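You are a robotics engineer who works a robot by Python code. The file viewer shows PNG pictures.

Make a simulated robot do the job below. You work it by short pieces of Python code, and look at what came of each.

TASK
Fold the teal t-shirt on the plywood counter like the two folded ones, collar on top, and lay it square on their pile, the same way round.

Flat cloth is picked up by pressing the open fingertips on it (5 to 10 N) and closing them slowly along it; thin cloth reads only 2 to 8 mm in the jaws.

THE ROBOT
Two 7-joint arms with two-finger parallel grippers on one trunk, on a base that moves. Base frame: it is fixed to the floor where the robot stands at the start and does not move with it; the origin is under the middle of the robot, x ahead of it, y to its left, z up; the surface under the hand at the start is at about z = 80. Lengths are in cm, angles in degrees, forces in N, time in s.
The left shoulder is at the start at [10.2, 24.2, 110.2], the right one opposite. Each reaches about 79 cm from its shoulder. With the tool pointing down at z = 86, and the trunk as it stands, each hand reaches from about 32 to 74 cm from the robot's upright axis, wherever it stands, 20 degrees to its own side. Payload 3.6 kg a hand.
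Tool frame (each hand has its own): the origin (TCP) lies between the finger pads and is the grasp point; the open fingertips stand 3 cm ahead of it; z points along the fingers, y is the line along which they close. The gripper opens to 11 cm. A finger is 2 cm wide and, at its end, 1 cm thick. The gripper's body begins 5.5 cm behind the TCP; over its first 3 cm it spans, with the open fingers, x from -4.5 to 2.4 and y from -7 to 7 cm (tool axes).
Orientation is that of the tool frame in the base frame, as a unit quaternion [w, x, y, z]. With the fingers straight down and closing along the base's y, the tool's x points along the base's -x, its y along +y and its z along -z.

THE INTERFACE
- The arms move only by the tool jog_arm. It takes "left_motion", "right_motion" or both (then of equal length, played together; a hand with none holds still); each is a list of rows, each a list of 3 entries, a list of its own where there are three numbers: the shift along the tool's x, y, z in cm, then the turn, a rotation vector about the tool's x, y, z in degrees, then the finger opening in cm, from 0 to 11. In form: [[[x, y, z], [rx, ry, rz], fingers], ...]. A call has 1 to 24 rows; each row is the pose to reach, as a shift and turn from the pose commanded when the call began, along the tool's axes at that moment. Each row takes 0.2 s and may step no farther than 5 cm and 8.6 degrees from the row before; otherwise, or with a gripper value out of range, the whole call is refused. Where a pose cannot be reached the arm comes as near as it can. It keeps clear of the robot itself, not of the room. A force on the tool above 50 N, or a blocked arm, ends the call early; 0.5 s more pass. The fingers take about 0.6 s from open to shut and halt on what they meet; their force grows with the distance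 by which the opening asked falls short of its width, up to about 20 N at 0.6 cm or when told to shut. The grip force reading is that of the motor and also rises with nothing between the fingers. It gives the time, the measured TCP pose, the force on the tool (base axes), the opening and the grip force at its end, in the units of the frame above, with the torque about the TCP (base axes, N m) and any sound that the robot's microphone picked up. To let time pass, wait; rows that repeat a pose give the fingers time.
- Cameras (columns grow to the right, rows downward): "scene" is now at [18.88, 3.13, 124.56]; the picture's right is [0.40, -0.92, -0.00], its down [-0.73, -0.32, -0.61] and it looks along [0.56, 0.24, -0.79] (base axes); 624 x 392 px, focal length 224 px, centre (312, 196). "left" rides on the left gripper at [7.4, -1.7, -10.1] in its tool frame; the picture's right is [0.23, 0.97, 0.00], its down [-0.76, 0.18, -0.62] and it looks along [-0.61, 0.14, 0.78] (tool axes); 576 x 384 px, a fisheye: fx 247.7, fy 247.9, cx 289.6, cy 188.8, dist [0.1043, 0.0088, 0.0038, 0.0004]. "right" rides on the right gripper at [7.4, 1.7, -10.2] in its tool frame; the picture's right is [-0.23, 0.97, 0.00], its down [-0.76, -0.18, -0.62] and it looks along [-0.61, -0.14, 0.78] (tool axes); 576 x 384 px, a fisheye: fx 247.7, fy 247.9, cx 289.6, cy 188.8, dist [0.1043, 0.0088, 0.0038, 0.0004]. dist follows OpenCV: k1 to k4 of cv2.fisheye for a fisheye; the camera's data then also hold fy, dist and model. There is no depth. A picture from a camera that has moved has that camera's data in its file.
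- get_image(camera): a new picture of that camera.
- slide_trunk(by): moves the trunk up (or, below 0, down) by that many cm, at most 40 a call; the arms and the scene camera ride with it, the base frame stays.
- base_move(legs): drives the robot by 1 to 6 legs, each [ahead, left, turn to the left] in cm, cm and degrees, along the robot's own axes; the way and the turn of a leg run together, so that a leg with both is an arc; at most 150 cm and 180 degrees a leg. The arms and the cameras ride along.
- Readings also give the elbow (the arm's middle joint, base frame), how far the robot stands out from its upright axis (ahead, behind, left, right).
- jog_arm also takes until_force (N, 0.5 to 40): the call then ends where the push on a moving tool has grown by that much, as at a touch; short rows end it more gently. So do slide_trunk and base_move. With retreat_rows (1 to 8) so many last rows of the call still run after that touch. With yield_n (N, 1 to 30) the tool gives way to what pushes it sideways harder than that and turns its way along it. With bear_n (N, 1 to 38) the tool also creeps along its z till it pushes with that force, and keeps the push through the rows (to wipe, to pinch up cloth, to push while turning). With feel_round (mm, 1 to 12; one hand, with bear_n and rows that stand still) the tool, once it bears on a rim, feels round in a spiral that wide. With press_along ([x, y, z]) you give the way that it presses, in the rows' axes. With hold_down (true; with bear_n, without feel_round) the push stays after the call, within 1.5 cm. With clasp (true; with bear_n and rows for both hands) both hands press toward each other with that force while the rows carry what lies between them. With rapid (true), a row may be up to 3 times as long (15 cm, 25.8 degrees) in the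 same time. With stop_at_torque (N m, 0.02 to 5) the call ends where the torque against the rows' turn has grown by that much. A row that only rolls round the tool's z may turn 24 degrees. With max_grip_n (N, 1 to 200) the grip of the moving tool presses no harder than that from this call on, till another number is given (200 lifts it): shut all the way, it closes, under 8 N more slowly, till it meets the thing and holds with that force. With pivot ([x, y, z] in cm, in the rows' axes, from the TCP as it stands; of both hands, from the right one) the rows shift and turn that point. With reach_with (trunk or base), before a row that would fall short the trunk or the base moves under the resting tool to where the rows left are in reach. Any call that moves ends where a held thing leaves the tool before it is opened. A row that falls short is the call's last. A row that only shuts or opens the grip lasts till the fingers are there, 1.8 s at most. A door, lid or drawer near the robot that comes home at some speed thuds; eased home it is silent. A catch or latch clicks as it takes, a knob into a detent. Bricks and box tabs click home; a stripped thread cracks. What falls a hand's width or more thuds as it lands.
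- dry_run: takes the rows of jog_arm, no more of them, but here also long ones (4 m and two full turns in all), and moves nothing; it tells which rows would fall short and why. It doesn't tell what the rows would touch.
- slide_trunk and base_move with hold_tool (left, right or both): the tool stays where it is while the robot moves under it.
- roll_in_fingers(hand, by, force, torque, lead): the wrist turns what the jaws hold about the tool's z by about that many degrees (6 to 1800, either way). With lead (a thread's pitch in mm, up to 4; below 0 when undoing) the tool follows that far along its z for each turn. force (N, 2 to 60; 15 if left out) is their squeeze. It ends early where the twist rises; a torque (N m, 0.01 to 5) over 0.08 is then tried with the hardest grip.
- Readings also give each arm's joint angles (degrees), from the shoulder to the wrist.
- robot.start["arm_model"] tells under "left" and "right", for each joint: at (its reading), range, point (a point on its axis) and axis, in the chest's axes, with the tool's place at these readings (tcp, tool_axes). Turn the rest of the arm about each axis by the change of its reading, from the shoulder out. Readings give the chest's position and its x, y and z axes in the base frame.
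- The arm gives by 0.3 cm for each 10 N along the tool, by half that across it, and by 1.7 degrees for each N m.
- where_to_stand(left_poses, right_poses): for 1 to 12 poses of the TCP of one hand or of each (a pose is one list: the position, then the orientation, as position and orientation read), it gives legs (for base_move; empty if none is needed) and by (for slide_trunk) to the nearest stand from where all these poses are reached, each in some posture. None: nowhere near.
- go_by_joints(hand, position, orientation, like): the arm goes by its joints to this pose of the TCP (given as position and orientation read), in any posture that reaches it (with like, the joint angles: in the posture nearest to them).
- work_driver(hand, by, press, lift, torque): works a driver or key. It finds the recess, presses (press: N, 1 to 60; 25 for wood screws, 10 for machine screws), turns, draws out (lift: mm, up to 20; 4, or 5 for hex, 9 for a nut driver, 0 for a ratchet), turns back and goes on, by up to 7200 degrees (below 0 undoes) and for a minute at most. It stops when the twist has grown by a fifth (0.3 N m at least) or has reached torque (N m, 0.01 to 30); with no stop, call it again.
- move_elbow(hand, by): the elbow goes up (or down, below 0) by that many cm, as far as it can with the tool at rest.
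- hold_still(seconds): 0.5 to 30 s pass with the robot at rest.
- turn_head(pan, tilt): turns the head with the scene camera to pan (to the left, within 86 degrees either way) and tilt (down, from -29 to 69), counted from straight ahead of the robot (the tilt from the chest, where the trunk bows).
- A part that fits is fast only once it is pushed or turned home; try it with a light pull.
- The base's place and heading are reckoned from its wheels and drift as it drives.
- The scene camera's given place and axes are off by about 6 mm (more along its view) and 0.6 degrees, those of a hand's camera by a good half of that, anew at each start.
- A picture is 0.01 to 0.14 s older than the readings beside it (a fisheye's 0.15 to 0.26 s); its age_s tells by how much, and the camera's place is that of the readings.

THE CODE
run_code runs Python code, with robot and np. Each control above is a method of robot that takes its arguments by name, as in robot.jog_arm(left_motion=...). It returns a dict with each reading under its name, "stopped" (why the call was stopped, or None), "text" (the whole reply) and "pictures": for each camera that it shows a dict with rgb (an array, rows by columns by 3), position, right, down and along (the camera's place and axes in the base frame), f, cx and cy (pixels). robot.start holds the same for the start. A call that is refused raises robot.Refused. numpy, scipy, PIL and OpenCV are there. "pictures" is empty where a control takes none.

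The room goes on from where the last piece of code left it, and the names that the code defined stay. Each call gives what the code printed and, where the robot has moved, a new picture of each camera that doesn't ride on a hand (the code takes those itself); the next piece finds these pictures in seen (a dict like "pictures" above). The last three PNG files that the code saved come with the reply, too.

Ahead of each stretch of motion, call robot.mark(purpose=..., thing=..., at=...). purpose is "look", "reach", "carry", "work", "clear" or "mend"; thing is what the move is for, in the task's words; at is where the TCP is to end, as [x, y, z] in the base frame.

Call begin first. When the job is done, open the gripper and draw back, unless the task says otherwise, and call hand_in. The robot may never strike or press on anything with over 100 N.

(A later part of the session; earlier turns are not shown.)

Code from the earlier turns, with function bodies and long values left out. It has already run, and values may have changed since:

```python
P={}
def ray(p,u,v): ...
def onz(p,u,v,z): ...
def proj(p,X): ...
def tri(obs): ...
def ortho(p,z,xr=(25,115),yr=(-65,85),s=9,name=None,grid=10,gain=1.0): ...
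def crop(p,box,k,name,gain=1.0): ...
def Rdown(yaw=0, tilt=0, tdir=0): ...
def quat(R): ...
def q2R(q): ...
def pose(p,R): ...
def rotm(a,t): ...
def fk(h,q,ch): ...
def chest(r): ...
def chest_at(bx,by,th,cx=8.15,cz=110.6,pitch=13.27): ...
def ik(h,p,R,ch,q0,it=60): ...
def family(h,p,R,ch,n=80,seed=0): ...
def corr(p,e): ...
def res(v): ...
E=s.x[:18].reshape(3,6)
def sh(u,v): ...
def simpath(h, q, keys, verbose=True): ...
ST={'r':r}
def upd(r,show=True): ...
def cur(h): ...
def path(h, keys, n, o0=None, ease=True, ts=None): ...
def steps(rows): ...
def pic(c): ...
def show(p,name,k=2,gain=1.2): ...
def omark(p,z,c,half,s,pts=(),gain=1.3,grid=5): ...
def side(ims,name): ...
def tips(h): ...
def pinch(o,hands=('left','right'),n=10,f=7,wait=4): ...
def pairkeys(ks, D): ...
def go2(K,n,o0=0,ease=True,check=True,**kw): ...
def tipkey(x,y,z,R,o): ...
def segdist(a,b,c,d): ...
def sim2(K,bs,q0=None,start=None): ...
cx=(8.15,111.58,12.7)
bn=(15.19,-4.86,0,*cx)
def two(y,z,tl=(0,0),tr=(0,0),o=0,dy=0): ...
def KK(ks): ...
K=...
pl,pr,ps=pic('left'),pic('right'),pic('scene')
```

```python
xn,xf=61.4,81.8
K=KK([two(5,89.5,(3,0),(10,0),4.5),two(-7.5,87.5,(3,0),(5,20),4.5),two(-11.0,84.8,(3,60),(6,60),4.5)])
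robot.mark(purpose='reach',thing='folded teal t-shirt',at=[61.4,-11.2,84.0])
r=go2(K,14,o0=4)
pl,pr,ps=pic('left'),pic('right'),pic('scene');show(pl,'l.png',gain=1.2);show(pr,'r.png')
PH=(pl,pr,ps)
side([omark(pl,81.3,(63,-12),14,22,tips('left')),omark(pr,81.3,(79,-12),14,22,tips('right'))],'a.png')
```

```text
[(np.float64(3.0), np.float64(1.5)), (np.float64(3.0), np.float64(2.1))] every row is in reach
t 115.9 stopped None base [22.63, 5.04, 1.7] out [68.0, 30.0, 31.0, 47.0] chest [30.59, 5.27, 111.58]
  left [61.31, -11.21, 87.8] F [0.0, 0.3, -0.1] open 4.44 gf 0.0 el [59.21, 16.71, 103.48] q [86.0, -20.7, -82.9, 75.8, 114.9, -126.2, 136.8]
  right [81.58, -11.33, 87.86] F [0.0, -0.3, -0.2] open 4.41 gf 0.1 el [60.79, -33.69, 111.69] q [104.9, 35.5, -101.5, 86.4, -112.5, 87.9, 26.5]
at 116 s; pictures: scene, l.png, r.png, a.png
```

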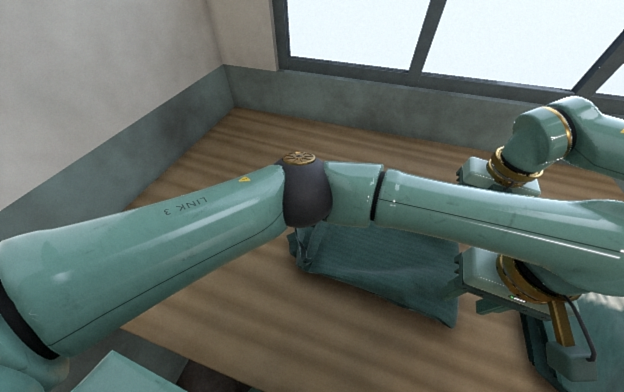

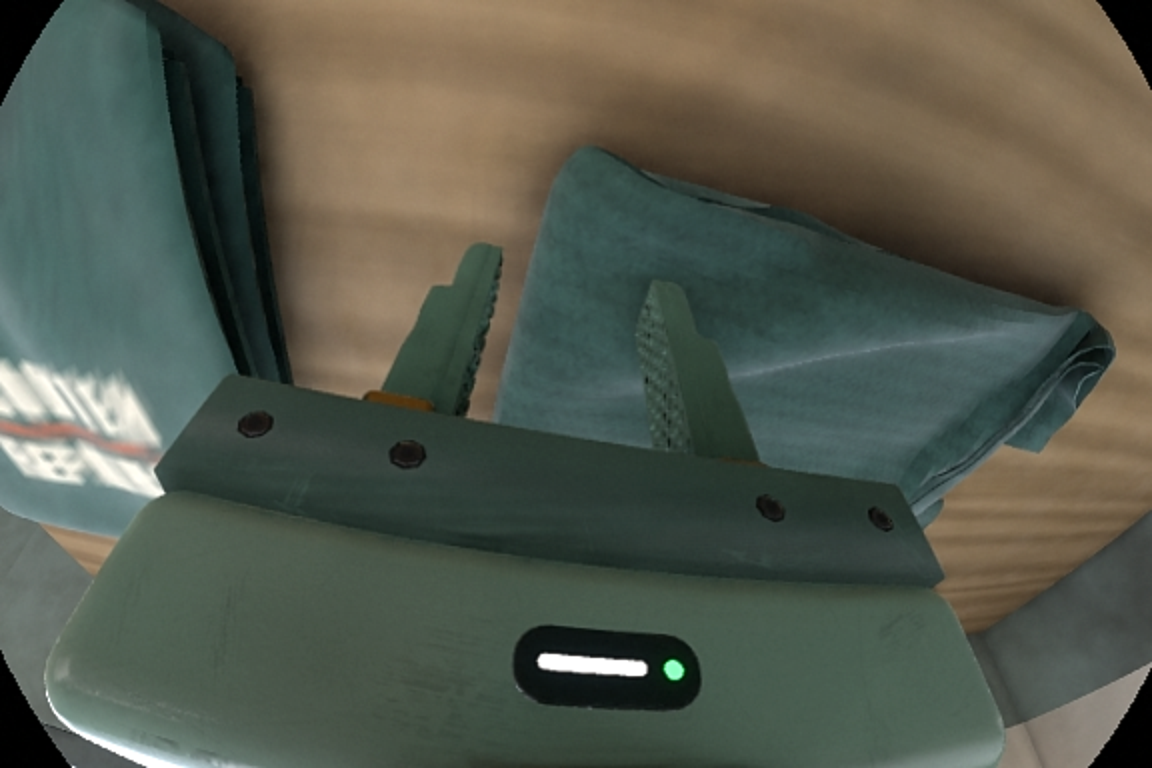

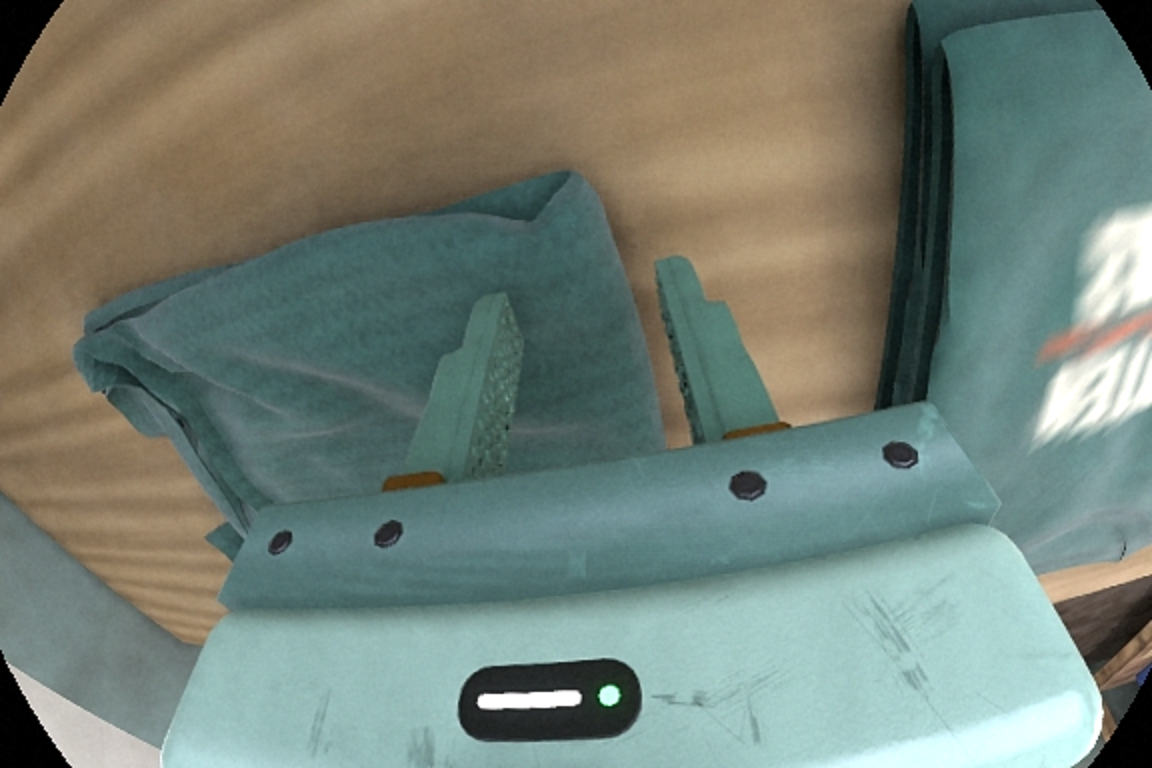

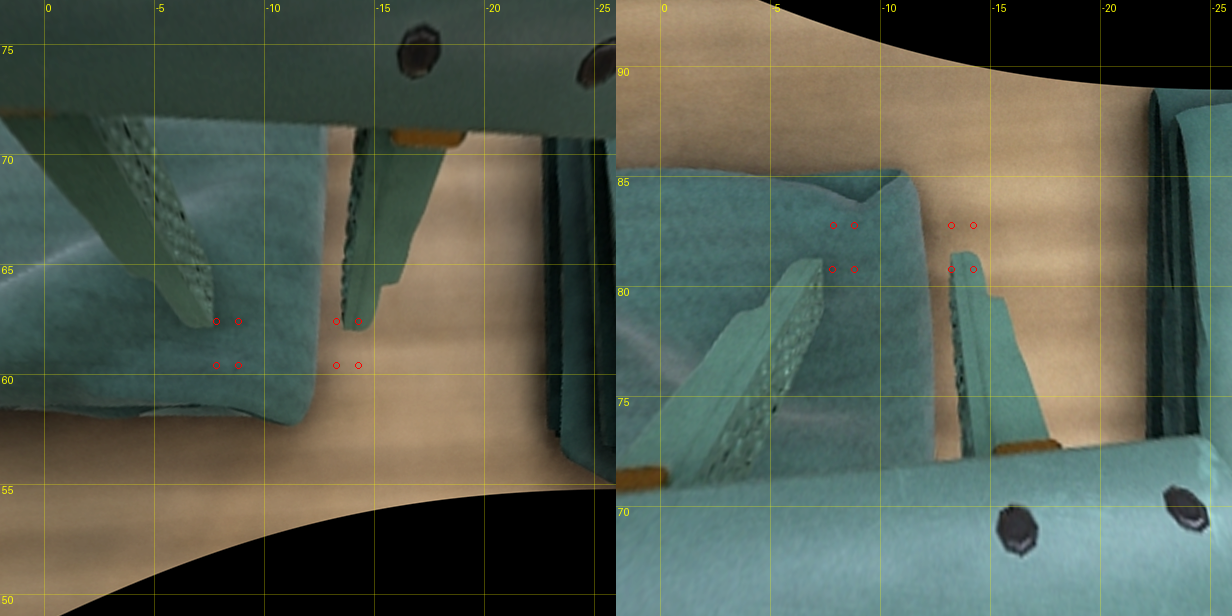

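```python
RL_=Rdown(0,3.5,65);RR_=Rdown(-180,6,70)
K={'left':[tipkey(61.2,-11.2,82.6,RL_,4.5),tipkey(61.2,-11.2,80.1,RL_,4.5)],'right':[tipkey(81.9,-10.9,82.7,RR_,4.5),tipkey(81.9,-10.9,80.2,RR_,4.5)]}
r=go2(K,9,o0=4.5,ease=False,until_force=3)
if r:
    robot.mark(purpose='work',thing='folded teal t-shirt',at=[61.2,-11.3,83.8])
    r=pinch(4.5,n=8,wait=3)
pl,pr,ps=pic('left'),pic('right'),pic('scene');show(pl,'l.png',gain=1.5);show(pr,'r.png')
```

```text
[(np.float64(0.5), np.float64(0.1)), (np.float64(0.5), np.float64(0.3))] every row is in reach
t 118.4 stopped stopped in row 9 (right hand): the force on the tool changed by as much as was asked; the commanded pose now lies on the row's line, as far along as the tool got base [22.63, 5.04, 1.7] out [68.0, 30.0, 31.0, 46.0] chest [30.52, 5.28, 111.58]
  left [61.1, -11.35, 83.81] F [-0.1, 0.2, 1.8] open 4.45 gf 0.8 el [58.29, 16.4, 101.17] q [81.3, -21.2, -85.7, 73.4, 108.2, -122.5, 133.2]
  right [81.8, -11.13, 83.97] F [0.0, -0.8, 2.0] open 4.4 gf 0.2 el [61.2, -32.79, 109.51] q [100.3, 33.7, -101.8, 82.5, -112.7, 84.7, 25.5]
t 122.1 stopped None base [22.63, 5.04, 1.7] out [68.0, 30.0, 31.0, 46.0] chest [30.46, 5.36, 111.6]
  left [61.05, -11.31, 84.11] F [-1.4, 1.2, 7.2] open 0.67 gf 17.7 el [58.39, 16.51, 101.32] q [81.6, -21.0, -85.6, 73.8, 108.6, -122.4, 133.3]
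  right [81.72, -11.17, 84.18] F [-2.0, -0.3, 8.1] open 0.74 gf 17.5 el [61.1, -33.01, 109.51] q [100.4, 34.0, -101.6, 82.8, -112.7, 84.7, 25.7]
at 123 s; pictures: scene, l.png, r.png
```

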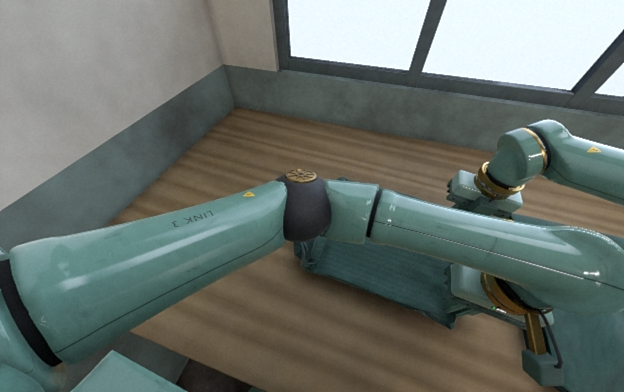

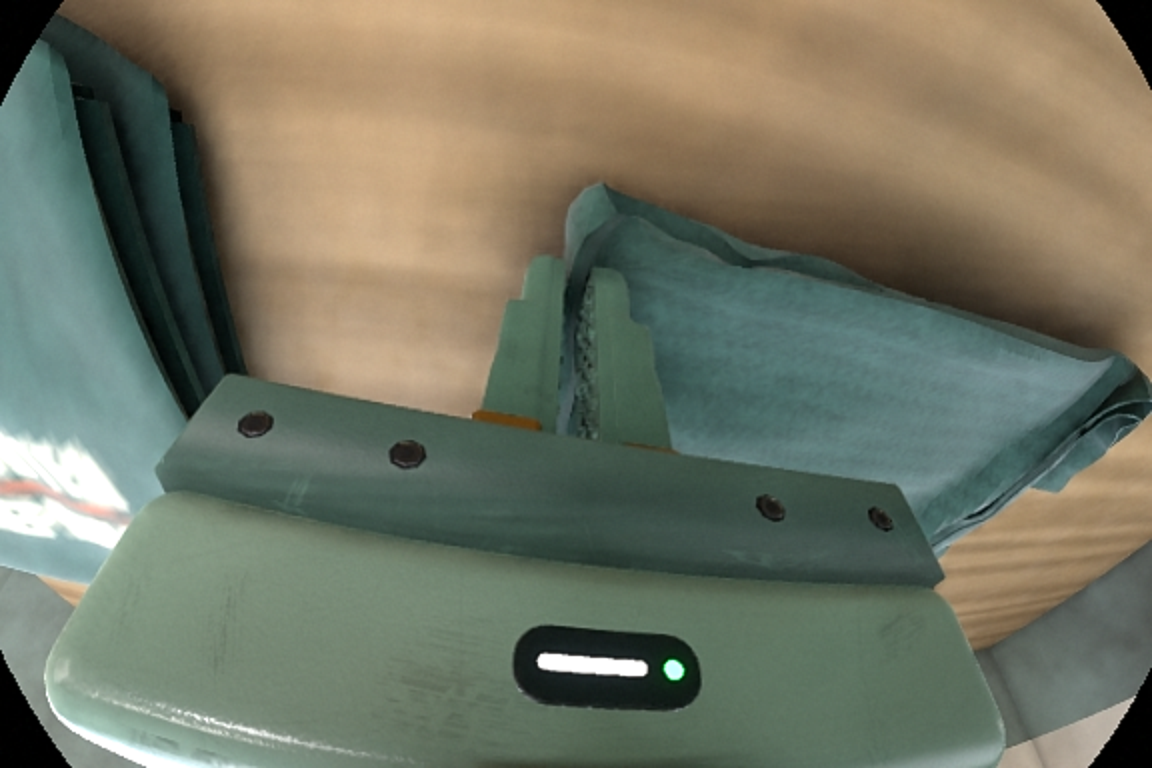

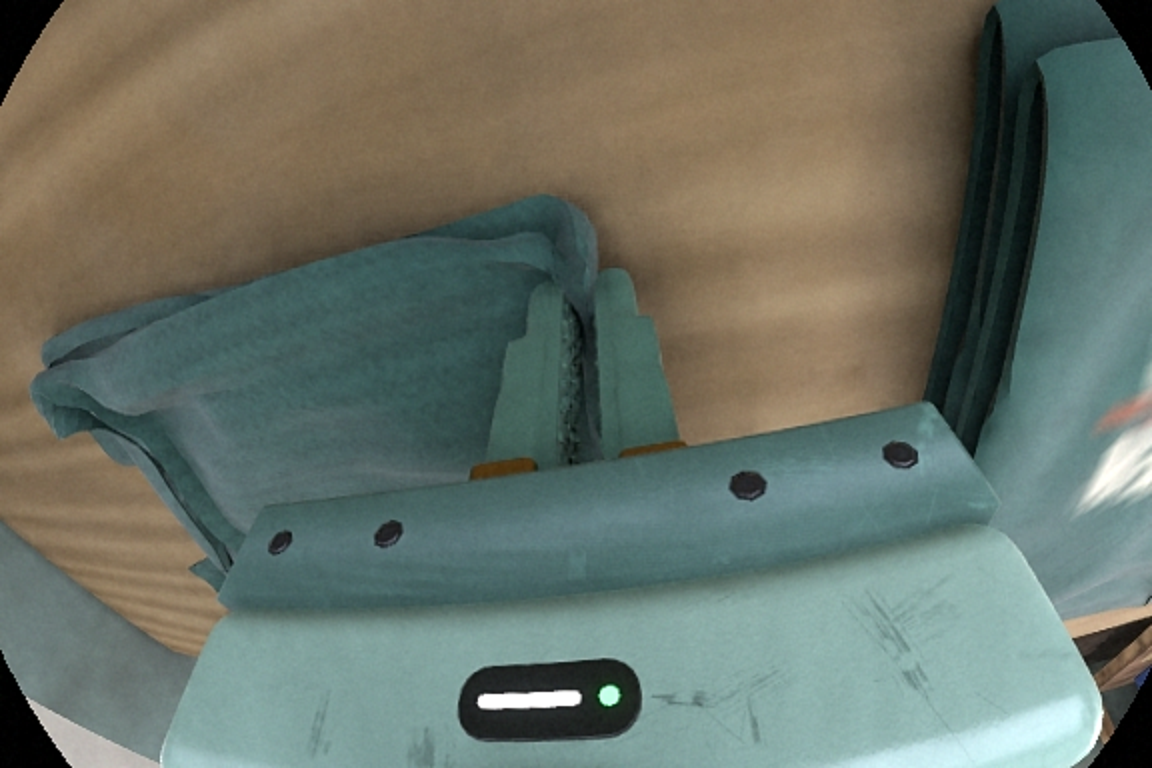

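```python
cams=[corr(P['scene2'],E[0]),corr(P['right'],E[2]),corr(P['left'],E[1]),PH[0],PH[1],pr]
ims=[ortho(p,84.0,xr=(46,92),yr=(-55,-17),s=11,grid=5,gain=1.3) for p in cams]
side(ims[:3],'a.png');side(ims[3:],'b.png')
```

```text
at 123 s; pictures: a.png, b.png
```

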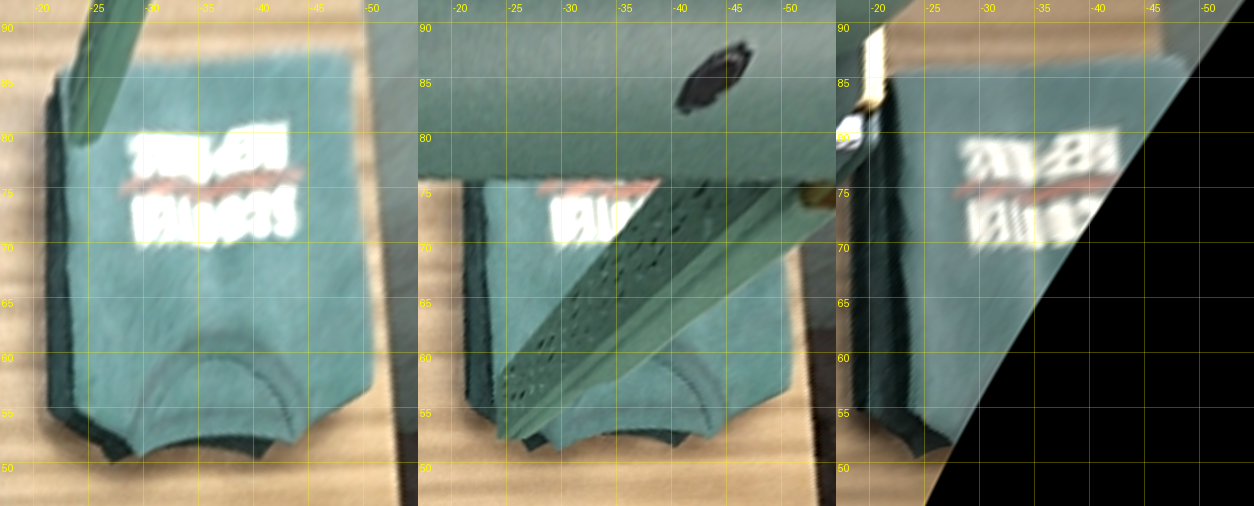

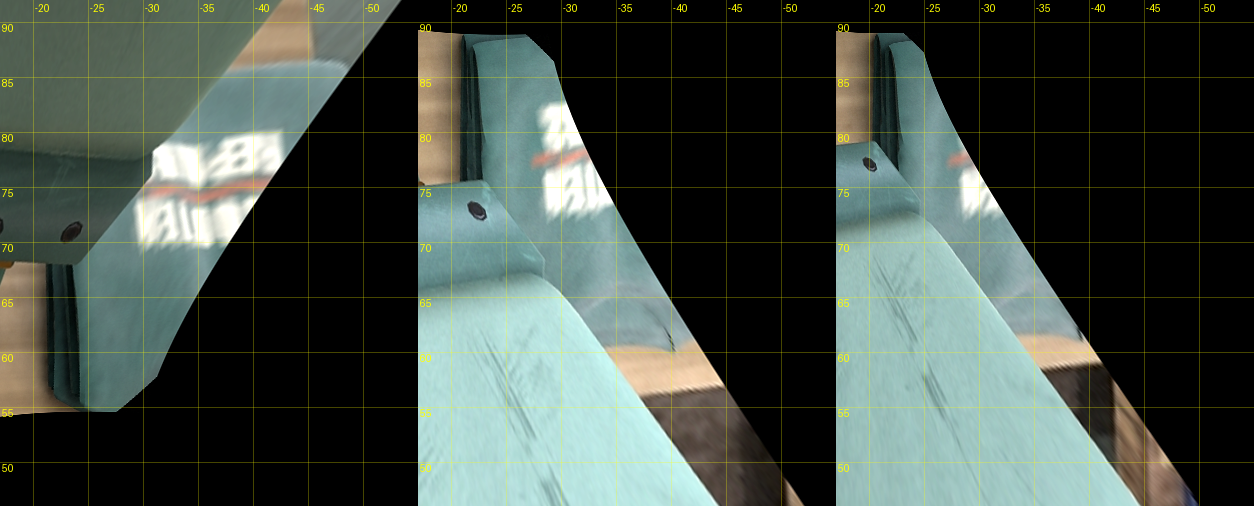

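```python
def trio(d): return tri([(cams[i],*proj(cams[i],[x,y,84.0])) for i,(x,y) in d.items()])
print('red',trio({0:(74.9,-28.0),1:(74.8,-28.0),2:(74.7,-27.7),4:(77.3,-27.3),5:(77.3,-27.1)}))
print('farleft',trio({0:(85.7,-22.3),2:(85.3,-22.0),4:(88.1,-22.0),5:(87.9,-21.9)}))
print('farright',trio({0:(87.3,-48.7),2:(86.7,-48.5),3:(86.2,-48)}))
print('neck mid',trio({0:(52.4,-36.5),1:(53.0,-36.5),4:(60.4,-35.5)}))
for z in (82.0,82.7):
    print(z,[np.round(onz(cams[0],*proj(cams[0],[x,y,84.0]),z)[:2],1) for x,y in ((85.7,-22.3),(87.3,-48.7),(55,-23.7),(56.8,-50.8),(50.6,-29.6),(51.8,-43.8))])
    print(z,[np.round(onz(cams[1],*proj(cams[1],[x,y,84.0]),z)[:2],1) for x,y in ((55.4,-23.7),(56.7,-50.8),(51.3,-29.6),(52.3,-43.8))])
```

```text
red (array([ 76.06, -28.69,  82.92]), [array([0.6, 0.7]), array([0.1, 0.3]), array([1.9, 0.3]), array([2.6, 3.4]), array([ 2.2, -0.1])])
farleft (array([ 87.75, -23.13,  82.62]), [array([0.8, 0.4]), array([2.5, 1.1]), array([5.4, 5.1]), array([2.9, 0.1])])
farright (array([ 86.79, -48.51,  83.99]), [array([0.3, 0.8]), array([0.1, 0.2]), array([-0.4,  1.5])])
neck mid (array([ 54.88, -39.31,  81.  ]), [array([ 1.1, -0.1]), array([-0.1,  1.5]), array([-3. , -0.8])])
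82.0 [array([ 89.1, -23.3]), array([ 90.8, -51. ]), array([ 56.8, -24.7]), array([ 58.7, -53.2]), array([ 52.2, -30.9]), array([ 53.5, -45.9])]
82.0 [array([ 56.5, -24.7]), array([ 57.9, -53.2]), array([ 52.2, -30.9]), array([ 53.3, -45.9])]
82.7 [array([ 87.9, -22.9]), array([ 89.6, -50.2]), array([ 56.2, -24.4]), array([ 58.1, -52.4]), array([ 51.7, -30.5]), array([ 52.9, -45.1])]
82.7 [array([ 56.1, -24.4]), array([ 57.5, -52.4]), array([ 51.9, -30.5]), array([ 52.9, -45.1])]
at 123 s; pictures: none, as the robot has not moved
```

```python
tl=cur('left')[0]+3*cur('left')[1][:,2];tr=cur('right')[0]+3*cur('right')[1][:,2];DP=np.linalg.norm((tl-tr)[:2])+0.3;print(tl,tr,DP)
def pk(x,y,z,az,t=0,td=0,o=0,trr=None):
    u=np.array([np.cos(np.radians(az)),np.sin(np.radians(az))])*DP/2
    return tipkey(x-u[0],y-u[1],z,Rdown(az,t,td),o),tipkey(x+u[0],y+u[1],z,Rdown(az-180,t if trr is None else trr,td),o)
b3=(22.63,5.04,1.7,*cx);b4=(20,-4,-22,*cx)
Klift=KK([pk(71.4,-9.5,90,0,5,20),pk(70.5,-7,105,0,7,0),pk(68,-7,117,-8,8,0),pk(62.2,-15.2,119.5,-64.3,0,0)])
Klay=KK([pk(48,-38.4,119.5,-88),pk(49,-38.3,116,-88,3,2),pk(64,-37.3,102,-88,15,2),pk(79,-36.6,89,-88,28,2),pk(86.6,-36.3,84.8,-88,36,2)])
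sim2({h:Klift[h]+Klay[h] for h in Klift},[b3]*5+[b4])
go2(Klift,24,check='dry')
```

```text
[ 61.13 -11.15  81.12] [ 81.83 -10.88  81.2 ] 20.995456735928027
0 L [  95.  -17.  -82.   86.  123. -128.  144.] 0.0 R [ 112.   32. -102.   87. -113.   95.   27.] 0.0 gap 15.6 elY 18 elz 108 115
1 L [ 117.  -13.  -73.   88.  146. -132.  150.] 0.0 R [ 129.   26. -101.   82. -109.  110.   20.] 0.0 gap 16.1 elY 21 elz 120 123
2 L [ 138.  -10.  -71.   80.  164. -134.  138.] 0.5 R [ 143.   25. -102.   75. -106.  125.   15.] 0.0 gap 16.3 elY 22 elz 129 130
3 L [ 140.   -8.  -72.   71.  164. -128.   71.] 4.2 R [ 160.   51. -112.   93. -113.  148.   49.] 0.0 gap 17.4 elY 23 elz 130 129
4 L [ 140.   -8.  -72.   71.  164. -128.   72.] 4.3 R [ 160.   51. -112.   94. -113.  148.   49.] 0.0 gap 20.5 elY 20 elz 130 129
5 L [ 138.   -8.  -76.   77.  164. -128.   73.] 3.9 R [ 153.   56. -105.  100. -112.  139.   59.] 0.0 gap 21.0 elY -1 elz 129 126
6 L [ 117.    0.  -84.   87.  136. -128.   66.] 0.4 R [ 123.   49.  -96.   97. -113.  101.   83.] 0.0 gap 21.0 elY 1 elz 119 119
7 L [  95.    4.  -84.   76.   92. -117.   42.] 0.0 R [ 101.   32.  -92.   73. -119.   70.   90.] 0.0 gap 21.0 elY 2 elz 107 110
8 L [  90.    2.  -86.   62.   73. -101.   27.] 0.0 R [  93.   19.  -87.   49. -116.   56.   83.] 0.0 gap 21.0 elY 2 elz 105 106
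[(np.float64(4.3), np.float64(6.3)), (np.float64(4.3), np.float64(6.3))] left hand would fall short: row 13, 14, 15, 16, 17, 18, 19, 20, 21, 22, 23, 24 (row 13: joint 5 at its end (1 is at the shoulder); short by 0.7 cm and 2.0 degrees; another posture of the arm reaches the last pose; with reach_with the robot looks for a place from which the rows are in reach)
at 124 s; pictures: scene
```

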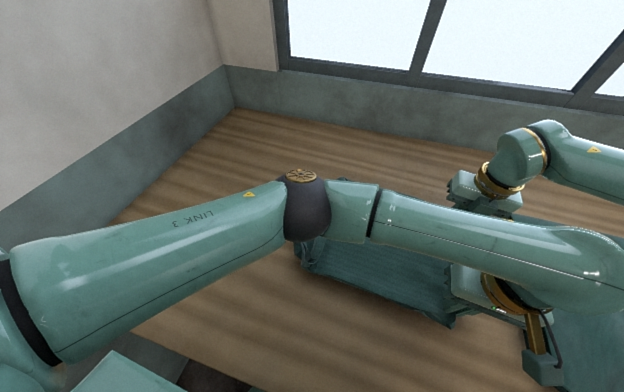

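```python
def pk(x,y,z,az,tL=(0,0),tR=None,o=0):
    tR=tL if tR is None else tR
    u=np.array([np.cos(np.radians(az)),np.sin(np.radians(az))])*DP/2
    return tipkey(x-u[0],y-u[1],z,Rdown(az,*tL),o),tipkey(x+u[0],y+u[1],z,Rdown(az-180,*tR),o)
for t,td in ((15,-20),(22,-20),(20,10),(28,10),(18,-50)):
    print(t,td)
    Klift=KK([pk(71.4,-9.5,90,0,(5,20)),pk(70.5,-7,105,0,(t*0.6,-20),(7,0)),pk(68,-7,116.5,-8,(t,-25),(8,0)),pk(62.7,-15.4,119,-64.3,(t,td),(10,25))])
    Klay=KK([pk(48.5,-38.4,119,-88,(t,td-24),(10,1)),pk(49.5,-38.3,115.5,-88,(t,(td-24)*0.8),(10,1)),pk(64,-37.3,102,-88,(22,-5),(20,2)),pk(86.6,-36.3,84.8,-88,(36,2))])
    sim2({h:Klift[h]+Klay[h] for h in Klift},[b3]*5+[b4])
    go2(Klift,24,check='dry')
```

```text
15 -20
0 L [  95.  -17.  -82.   86.  123. -128.  144.] 0.0 R [ 112.   32. -102.   87. -113.   95.   27.] 0.0 gap 15.6 elY 18 elz 108 115
1 L [ 116.  -11.  -72.   92.  142. -131.  150.] 0.0 R [ 129.   26. -101.   82. -109.  110.   20.] 0.0 gap 16.4 elY 22 elz 119 123
2 L [ 131.   -9.  -64.   89.  155. -136.  146.] 0.0 R [ 142.   25. -102.   76. -106.  124.   16.] 0.0 gap 17.4 elY 23 elz 127 129
3 L [ 130.  -13.  -58.   82.  164. -153.  101.] 0.0 R [ 156.   59. -102.  100. -112.  139.   58.] 0.0 gap 18.9 elY 23 elz 126 126
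4 L [ 131.  -12.  -58.   84.  164. -151.   99.] 0.0 R [ 156.   58. -102.  101. -112.  139.   59.] 0.0 gap 21.1 elY 18 elz 127 126
5 L [ 126.  -11.  -61.   88.  161. -151.  101.] 0.0 R [ 150.   60. -100.  105. -111.  133.   66.] 0.0 gap 21.5 elY -3 elz 124 124
6 L [ 102.   -3.  -69.   93.  142. -164.   94.] 0.0 R [ 122.   52.  -95.  102. -114.   96.   87.] 0.0 gap 21.1 elY -1 elz 112 118
7 L [  77.   -2.  -61.   62.   54. -111.   19.] 0.0 R [  93.   19.  -88.   49. -115.   55.   83.] 0.0 gap 21.0 elY 1 elz 99 106
[(np.float64(4.3), np.float64(6.2)), (np.float64(4.2), np.float64(6.2))] every row is in reach
22 -20
0 L [  95.  -17.  -82.   86.  123. -128.  144.] 0.0 R [ 112.   32. -102.   87. -113.   95.   27.] 0.0 gap 15.6 elY 18 elz 108 115
1 L [ 115.  -11.  -72.   96.  138. -130.  152.] 0.0 R [ 129.   26. -101.   82. -109.  110.   20.] 0.0 gap 16.6 elY 22 elz 119 123
2 L [ 130.   -7.  -62.   96.  148. -134.  149.] 0.0 R [ 142.   25. -102.   76. -106.  124.   16.] 0.0 gap 18.7 elY 24 elz 127 129
3 L [ 128.  -13.  -55.   89.  161. -158.  108.] 0.0 R [ 156.   59. -102.  100. -112.  139.   58.] 0.0 gap 19.2 elY 23 elz 125 126
4 L [ 128.  -13.  -55.   90.  161. -158.  108.] 0.0 R [ 156.   58. -102.  101. -112.  139.   59.] 0.0 gap 21.3 elY 18 elz 125 126
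5 L [ 124.  -12.  -59.   94.  159. -158.  109.] 0.0 R [ 150.   60. -100.  105. -111.  133.   66.] 0.0 gap 21.7 elY -4 elz 124 124
6 L [ 102.   -3.  -69.   93.  142. -164.   95.] 0.0 R [ 122.   52.  -95.  102. -114.   96.   87.] 0.0 gap 21.1 elY -1 elz 112 118
7 L [  77.   -2.  -61.   62.   54. -111.   19.] 0.0 R [  93.   19.  -88.   49. -115.   55.   83.] 0.0 gap 21.0 elY 1 elz 99 106
[(np.float64(4.3), np.float64(6.2)), (np.float64(4.2), np.float64(6.2))] every row is in reach
20 10
0 L [  95.  -17.  -82.   86.  123. -128.  144.] 0.0 R [ 112.   32. -102.   87. -113.   95.   27.] 0.0 gap 15.6 elY 18 elz 108 115
1 L [ 115.  -11.  -72.   95.  139. -130.  152.] 0.0 R [ 129.   26. -101.   82. -109.  110.   20.] 0.0 gap 16.5 elY 22 elz 119 123
2 L [ 131.   -8.  -63.   94.  150. -135.  148.] 0.0 R [ 142.   25. -102.   76. -106.  124.   16.] 0.0 gap 18.3 elY 23 elz 127 129
3 L [ 143.  -14.  -70.   79.  164. -143.   88.] 0.0 R [ 156.   59. -102.  100. -112.  139.   58.] 0.0 gap 19.0 elY 23 elz 131 126
4 L [ 145.  -12.  -72.   80.  163. -139.   85.] 0.0 R [ 156.   58. -102.  101. -112.  139.   59.] 0.0 gap 20.8 elY 18 elz 132 126
5 L [ 140.  -11.  -74.   85.  159. -137.   86.] 0.0 R [ 150.   60. -100.  105. -111.  133.   66.] 0.0 gap 21.2 elY -2 elz 130 124
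6 L [ 111.   -0.  -78.   93.  131. -140.   77.] 0.0 R [ 122.   52.  -95.  102. -114.   96.   87.] 0.0 gap 21.1 elY 0 elz 116 118
7 L [  83.    1.  -72.   62.   63. -107.   24.] 0.0 R [  93.   19.  -88.   49. -115.   55.   83.] 0.0 gap 21.0 elY 2 elz 101 106
[(np.float64(4.4), np.float64(6.4)), (np.float64(4.3), np.float64(6.1))] every row is in reach
28 10
0 L [  95.  -17.  -82.   86.  123. -128.  144.] 0.0 R [ 112.   32. -102.   87. -113.   95.   27.] 0.0 gap 15.6 elY 18 elz 108 115
1 L [ 115.  -10.  -72.   99.  135. -129.  154.] 0.0 R [ 129.   26. -101.   82. -109.  110.   20.] 0.0 gap 16.7 elY 22 elz 119 123
2 L [ 130.   -7.  -62.  101.  143. -134.  151.] 0.0 R [ 142.   25. -102.   76. -106.  124.   16.] 0.0 gap 19.7 elY 24 elz 126 129
3 L [ 141.  -16.  -67.   83.  164. -154.  101.] 0.0 R [ 156.   59. -102.  100. -112.  139.   58.] 0.0 gap 19.3 elY 23 elz 130 126
4 L [ 141.  -15.  -67.   84.  163. -152.   99.] 0.0 R [ 156.   58. -102.  101. -112.  139.   59.] 0.0 gap 20.9 elY 17 elz 130 126
5 L [ 136.  -14.  -69.   89.  160. -151.  101.] 0.0 R [ 150.   60. -100.  105. -111.  133.   66.] 0.0 gap 21.3 elY -3 elz 128 124
6 L [ 103.   -3.  -70.   93.  140. -160.   92.] 0.0 R [ 122.   52.  -95.  102. -114.   96.   87.] 0.0 gap 21.1 elY -1 elz 112 118
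7 L [  77.   -2.  -61.   62.   54. -111.   19.] 0.0 R [  93.   19.  -88.   49. -115.   55.   83.] 0.0 gap 21.0 elY 1 elz 99 106
[(np.float64(4.3), np.float64(6.5)), (np.float64(4.3), np.float64(5.9))] every row is in reach
18 -50
0 L [  95.  -17.  -82.   86.  123. -128.  144.] 0.0 R [ 112.   32. -102.   87. -113.   95.   27.] 0.0 gap 15.6 elY 18 elz 108 115
1 L [ 115.  -11.  -72.   94.  140. -130.  151.] 0.0 R [ 129.   26. -101.   82. -109.  110.   20.] 0.0 gap 16.4 elY 22 elz 119 123
2 L [ 131.   -8.  -63.   92.  152. -135.  147.] 0.0 R [ 142.   25. -102.   76. -106.  124.   16.] 0.0 gap 18.0 elY 23 elz 127 129
3 L [ 121.  -12.  -49.   89.  160. -156.  106.] 0.0 R [ 156.   59. -102.  100. -112.  139.   58.] 0.0 gap 19.1 elY 23 elz 122 126
4 L [ 121.  -12.  -49.   89.  161. -156.  106.] 0.0 R [ 156.   58. -102.  101. -112.  139.   59.] 0.0 gap 21.4 elY 19 elz 122 126
5 L [ 118.  -11.  -53.   94.  158. -156.  108.] 0.0 R [ 150.   60. -100.  105. -111.  133.   66.] 0.0 gap 21.8 elY -4 elz 121 124
6 L [ 102.   -3.  -69.   93.  142. -164.   95.] 0.0 R [ 122.   52.  -95.  102. -114.   96.   87.] 0.0 gap 21.1 elY -1 elz 112 118
7 L [  77.   -2.  -61.   62.   54. -111.   19.] 0.0 R [  93.   19.  -88.   49. -115.   55.   83.] 0.0 gap 21.0 elY 1 elz 99 106
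[(np.float64(4.3), np.float64(6.1)), (np.float64(4.2), np.float64(6.2))] every row is in reach
at 124 s; pictures: scene
```

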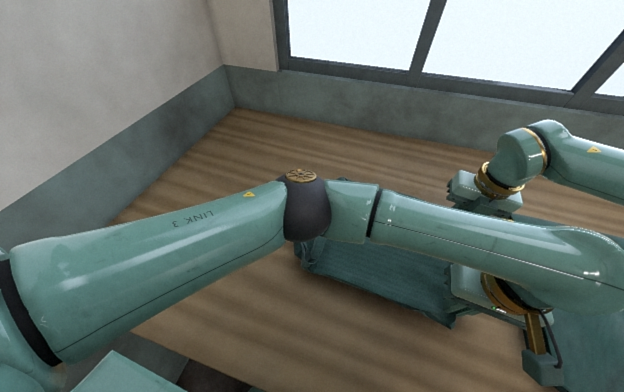

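```python
robot.mark(purpose='carry',thing='folded teal t-shirt',at=[84.5,-26.0,87.2])
upd(robot.turn_head(pan=-12,tilt=45),False)
K=KK([pk(71.4,-9.5,90,0,(5,20)),pk(70.5,-7,105,0,(11,-20),(7,0)),pk(68.5,-7,118,-5,(18,-25),(8,0))])
r=go2(K,18)
pl,pr,ps=pic('left'),pic('right'),pic('scene');show(pl,'l.png',gain=1.2);show(pr,'r.png');show(ps,'s.png',gain=1.4)
```

```text
[(np.float64(2.6), np.float64(1.7)), (np.float64(2.6), np.float64(1.3))] every row is in reach
t 129.8 stopped None base [22.63, 5.04, 1.7] out [64.0, 30.0, 30.0, 40.0] chest [30.57, 5.26, 111.6]
  left [57.26, -5.79, 120.47] F [2.0, -0.2, -1.0] open 0.57 gf 15.4 el [56.79, 23.51, 128.99] q [136.0, -7.7, -67.0, 87.7, 152.1, -128.8, 142.1]
  right [78.73, -7.77, 120.58] F [-2.4, 0.1, -0.7] open 0.56 gf 13.8 el [56.69, -27.02, 130.2] q [143.2, 21.9, -103.2, 69.9, -106.1, 125.6, 9.4]
at 130 s; pictures: scene, l.png, r.png, s.png
```

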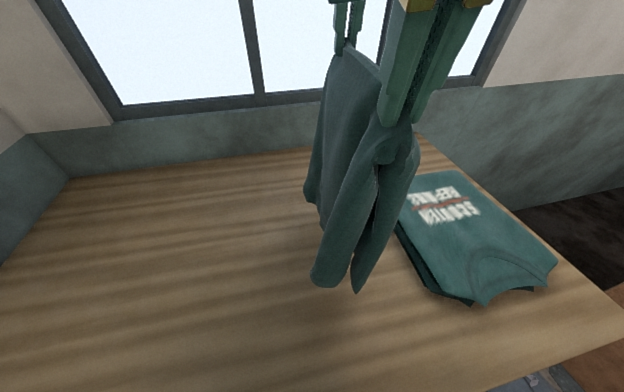

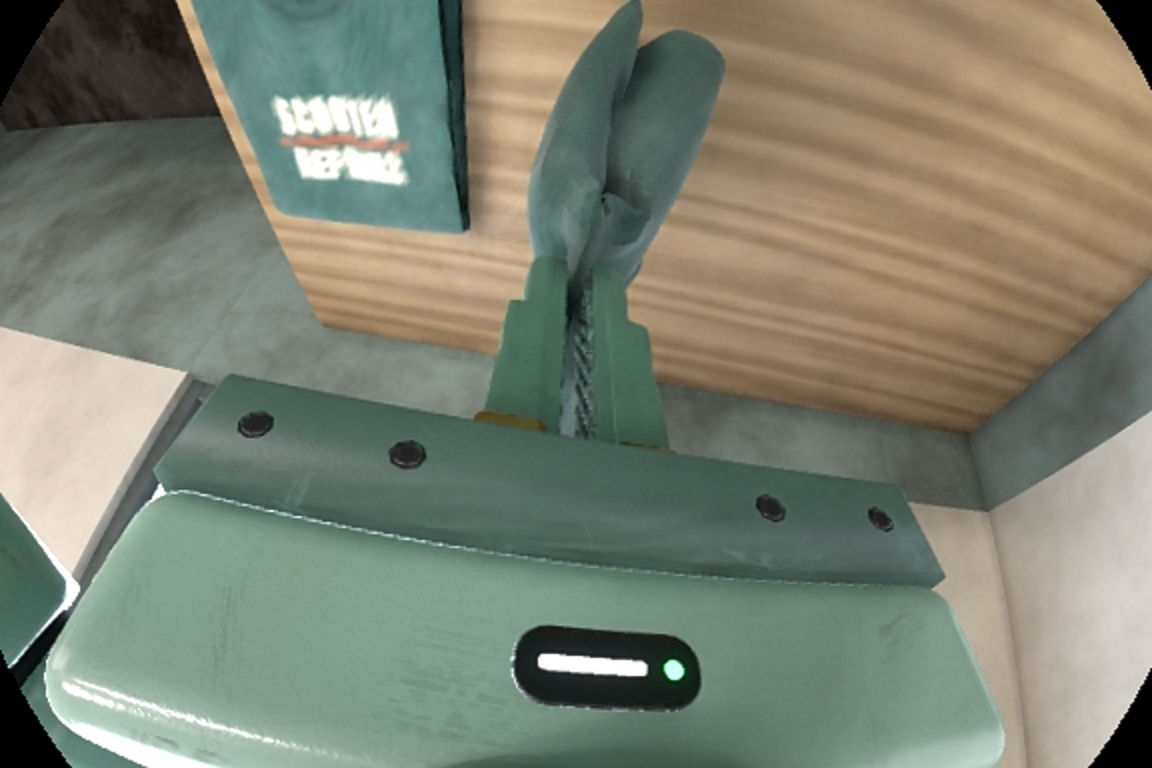

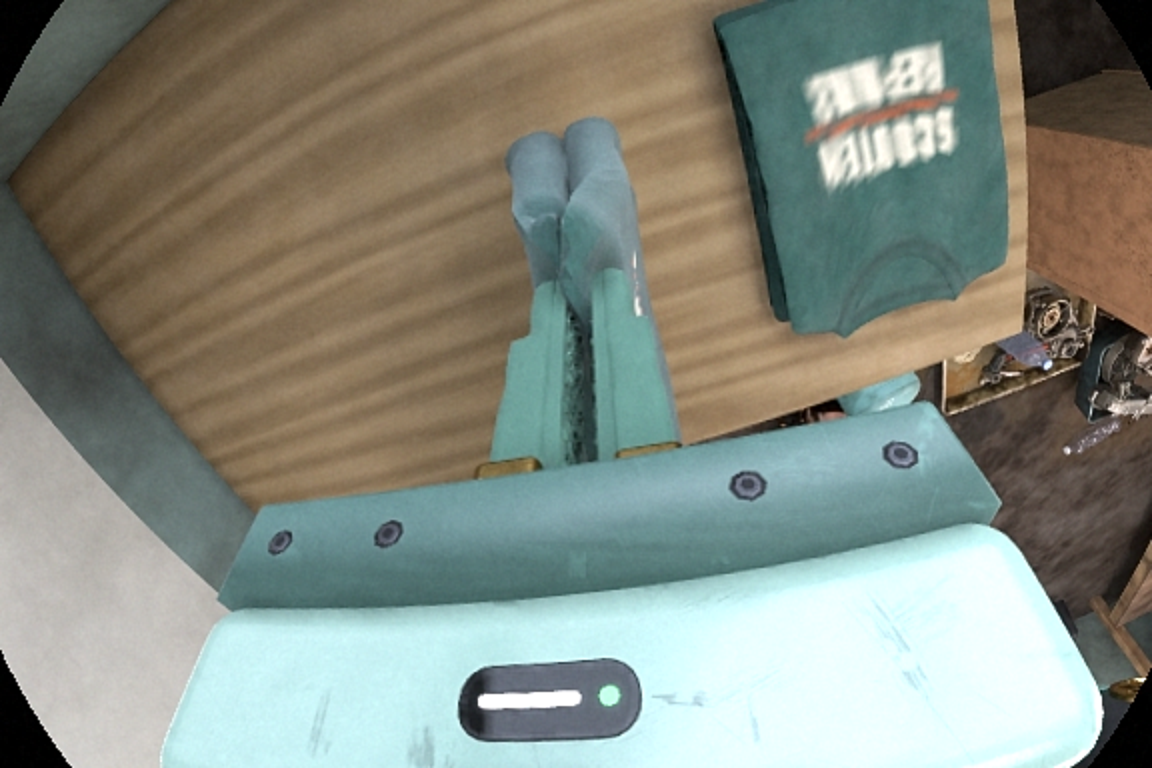

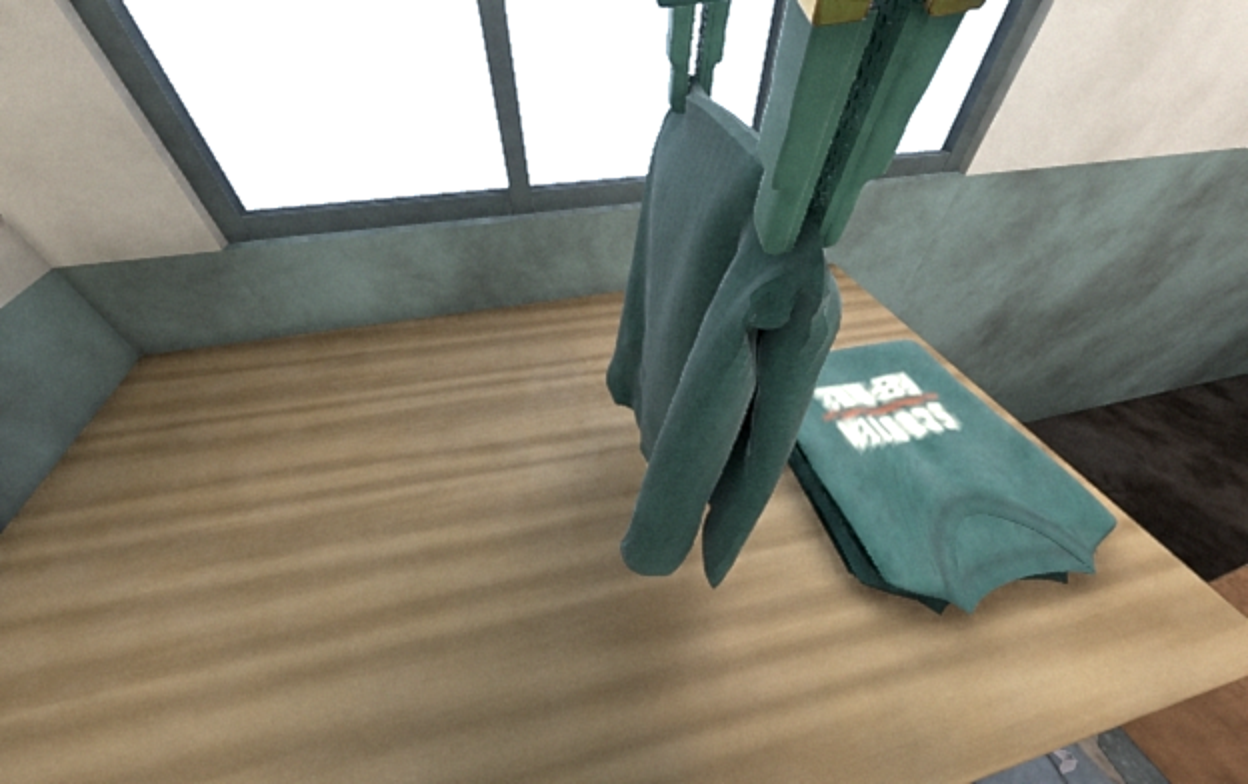

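```python
PS1=ps;PR1=pr;PL1=pl
DP-=0.3
K=KK([pk(65.8,-10.8,119,-34,(18,-8),(9,12)),pk(62.7,-15.4,119,-64.3,(18,10),(10,25))])
robot.mark(purpose='carry',thing='folded teal t-shirt',at=[84.5,-26.0,87.2])
r=go2(K,16)
def leg_to(x,y,th):
    bx,by,bt=ST['r']['robot x, y, heading'];d=np.array([x-bx,y-by]);a=np.radians(th-bt)
    c,s_=np.cos(np.radians(bt)),np.sin(np.radians(bt));d=np.array([c*d[0]+s_*d[1],-s_*d[0]+c*d[1]])
    if abs(a)>1e-3:
        M=np.array([[np.sin(a),-(1-np.cos(a))],[1-np.cos(a),np.sin(a)]])/a;darc=np.linalg.solve(M,d)
    else: darc=d
    return d,darc,th-bt
print(leg_to(20,-4,-22))
ps=pic('scene');show(ps,'s.png',gain=1.4)
side([ortho(p,82.7,xr=(46,95),yr=(-58,-17),s=10,grid=5,gain=1.2) for p in (PS1,PR1,PL1)],'a.png')
```

```text
[(np.float64(0.4), np.float64(4.7)), (np.float64(1.7), np.float64(4.6))] every row is in reach
t 134.3 stopped None base [22.63, 5.04, 1.7] out [48.0, 30.0, 30.0, 56.0] chest [30.54, 5.24, 111.62]
  left [57.31, -6.28, 121.9] F [0.5, -0.7, -1.0] open 0.54 gf 14.7 el [53.1, 20.59, 132.3] q [146.0, -12.8, -74.3, 76.7, 163.7, -135.9, 80.4]
  right [66.6, -24.95, 121.9] F [-0.7, 0.5, -1.1] open 0.55 gf 14.1 el [45.62, -43.61, 125.81] q [156.0, 58.7, -101.9, 100.5, -112.3, 138.6, 59.0]
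(array([-2.9 , -8.96]), array([-1.  , -9.43]), -23.7)
at 135 s; pictures: scene, s.png, a.png
```

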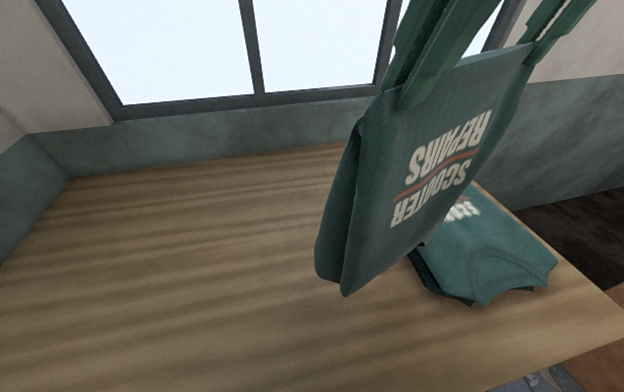

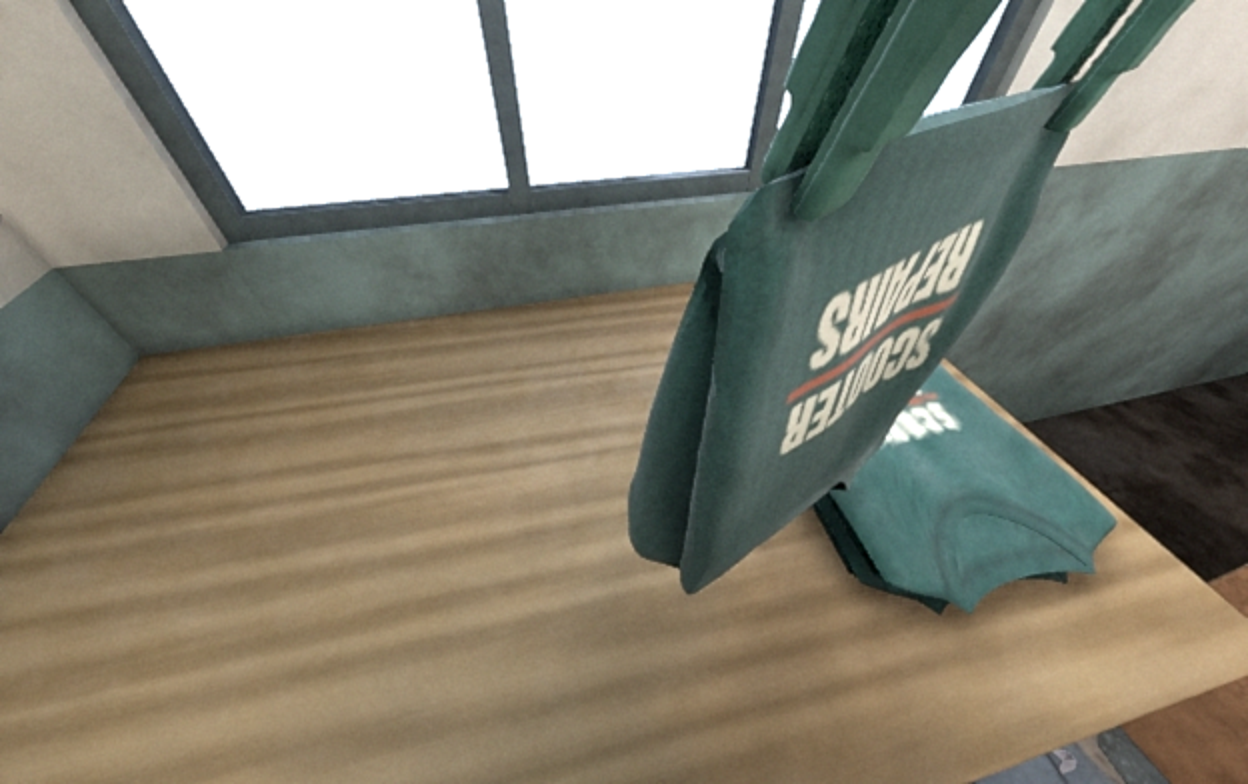

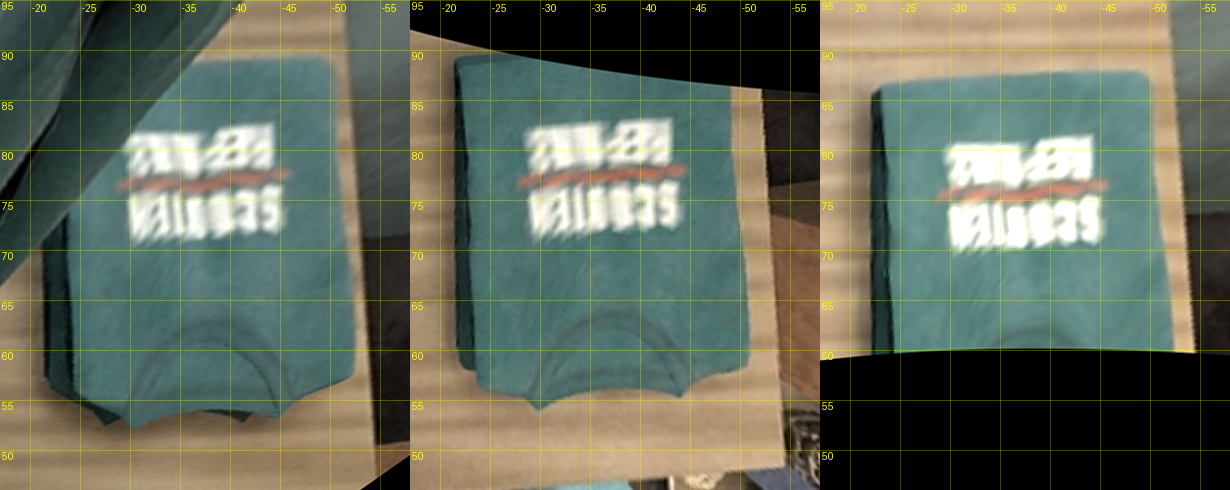

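```python
robot.mark(purpose='carry',thing='folded teal t-shirt',at=[84.5,-26.0,87.2])
r=upd(robot.base_move(legs=[[-1.5,-9.3,-23.7]]))
pl,pr,ps=pic('left'),pic('right'),pic('scene');show(pl,'l.png',gain=1.2);show(pr,'r.png');show(ps,'s.png',gain=1.4)
tl=cur('left')[0]+3*cur('left')[1][:,2];tr=cur('right')[0]+3*cur('right')[1][:,2];print(tl,tr)
```

```text
t 136.1 stopped None base [19.57, -3.72, -21.9] out [48.0, 31.0, 30.0, 56.0] chest [26.91, -6.94, 111.62]
  left [46.84, -28.23, 121.88] F [-0.2, -1.1, -1.2] open 0.53 gf 14.6 el [53.81, -1.81, 132.32] q [146.0, -12.8, -74.4, 76.7, 163.8, -136.0, 80.4]
  right [47.93, -49.03, 121.87] F [-0.8, 0.0, -1.2] open 0.54 gf 13.2 el [21.29, -57.71, 125.81] q [155.9, 58.8, -101.8, 100.6, -112.3, 138.5, 59.1]
[ 47.76 -28.44 119.03] [ 48.47 -49.01 118.92]
at 137 s; pictures: scene, l.png, r.png, s.png
```

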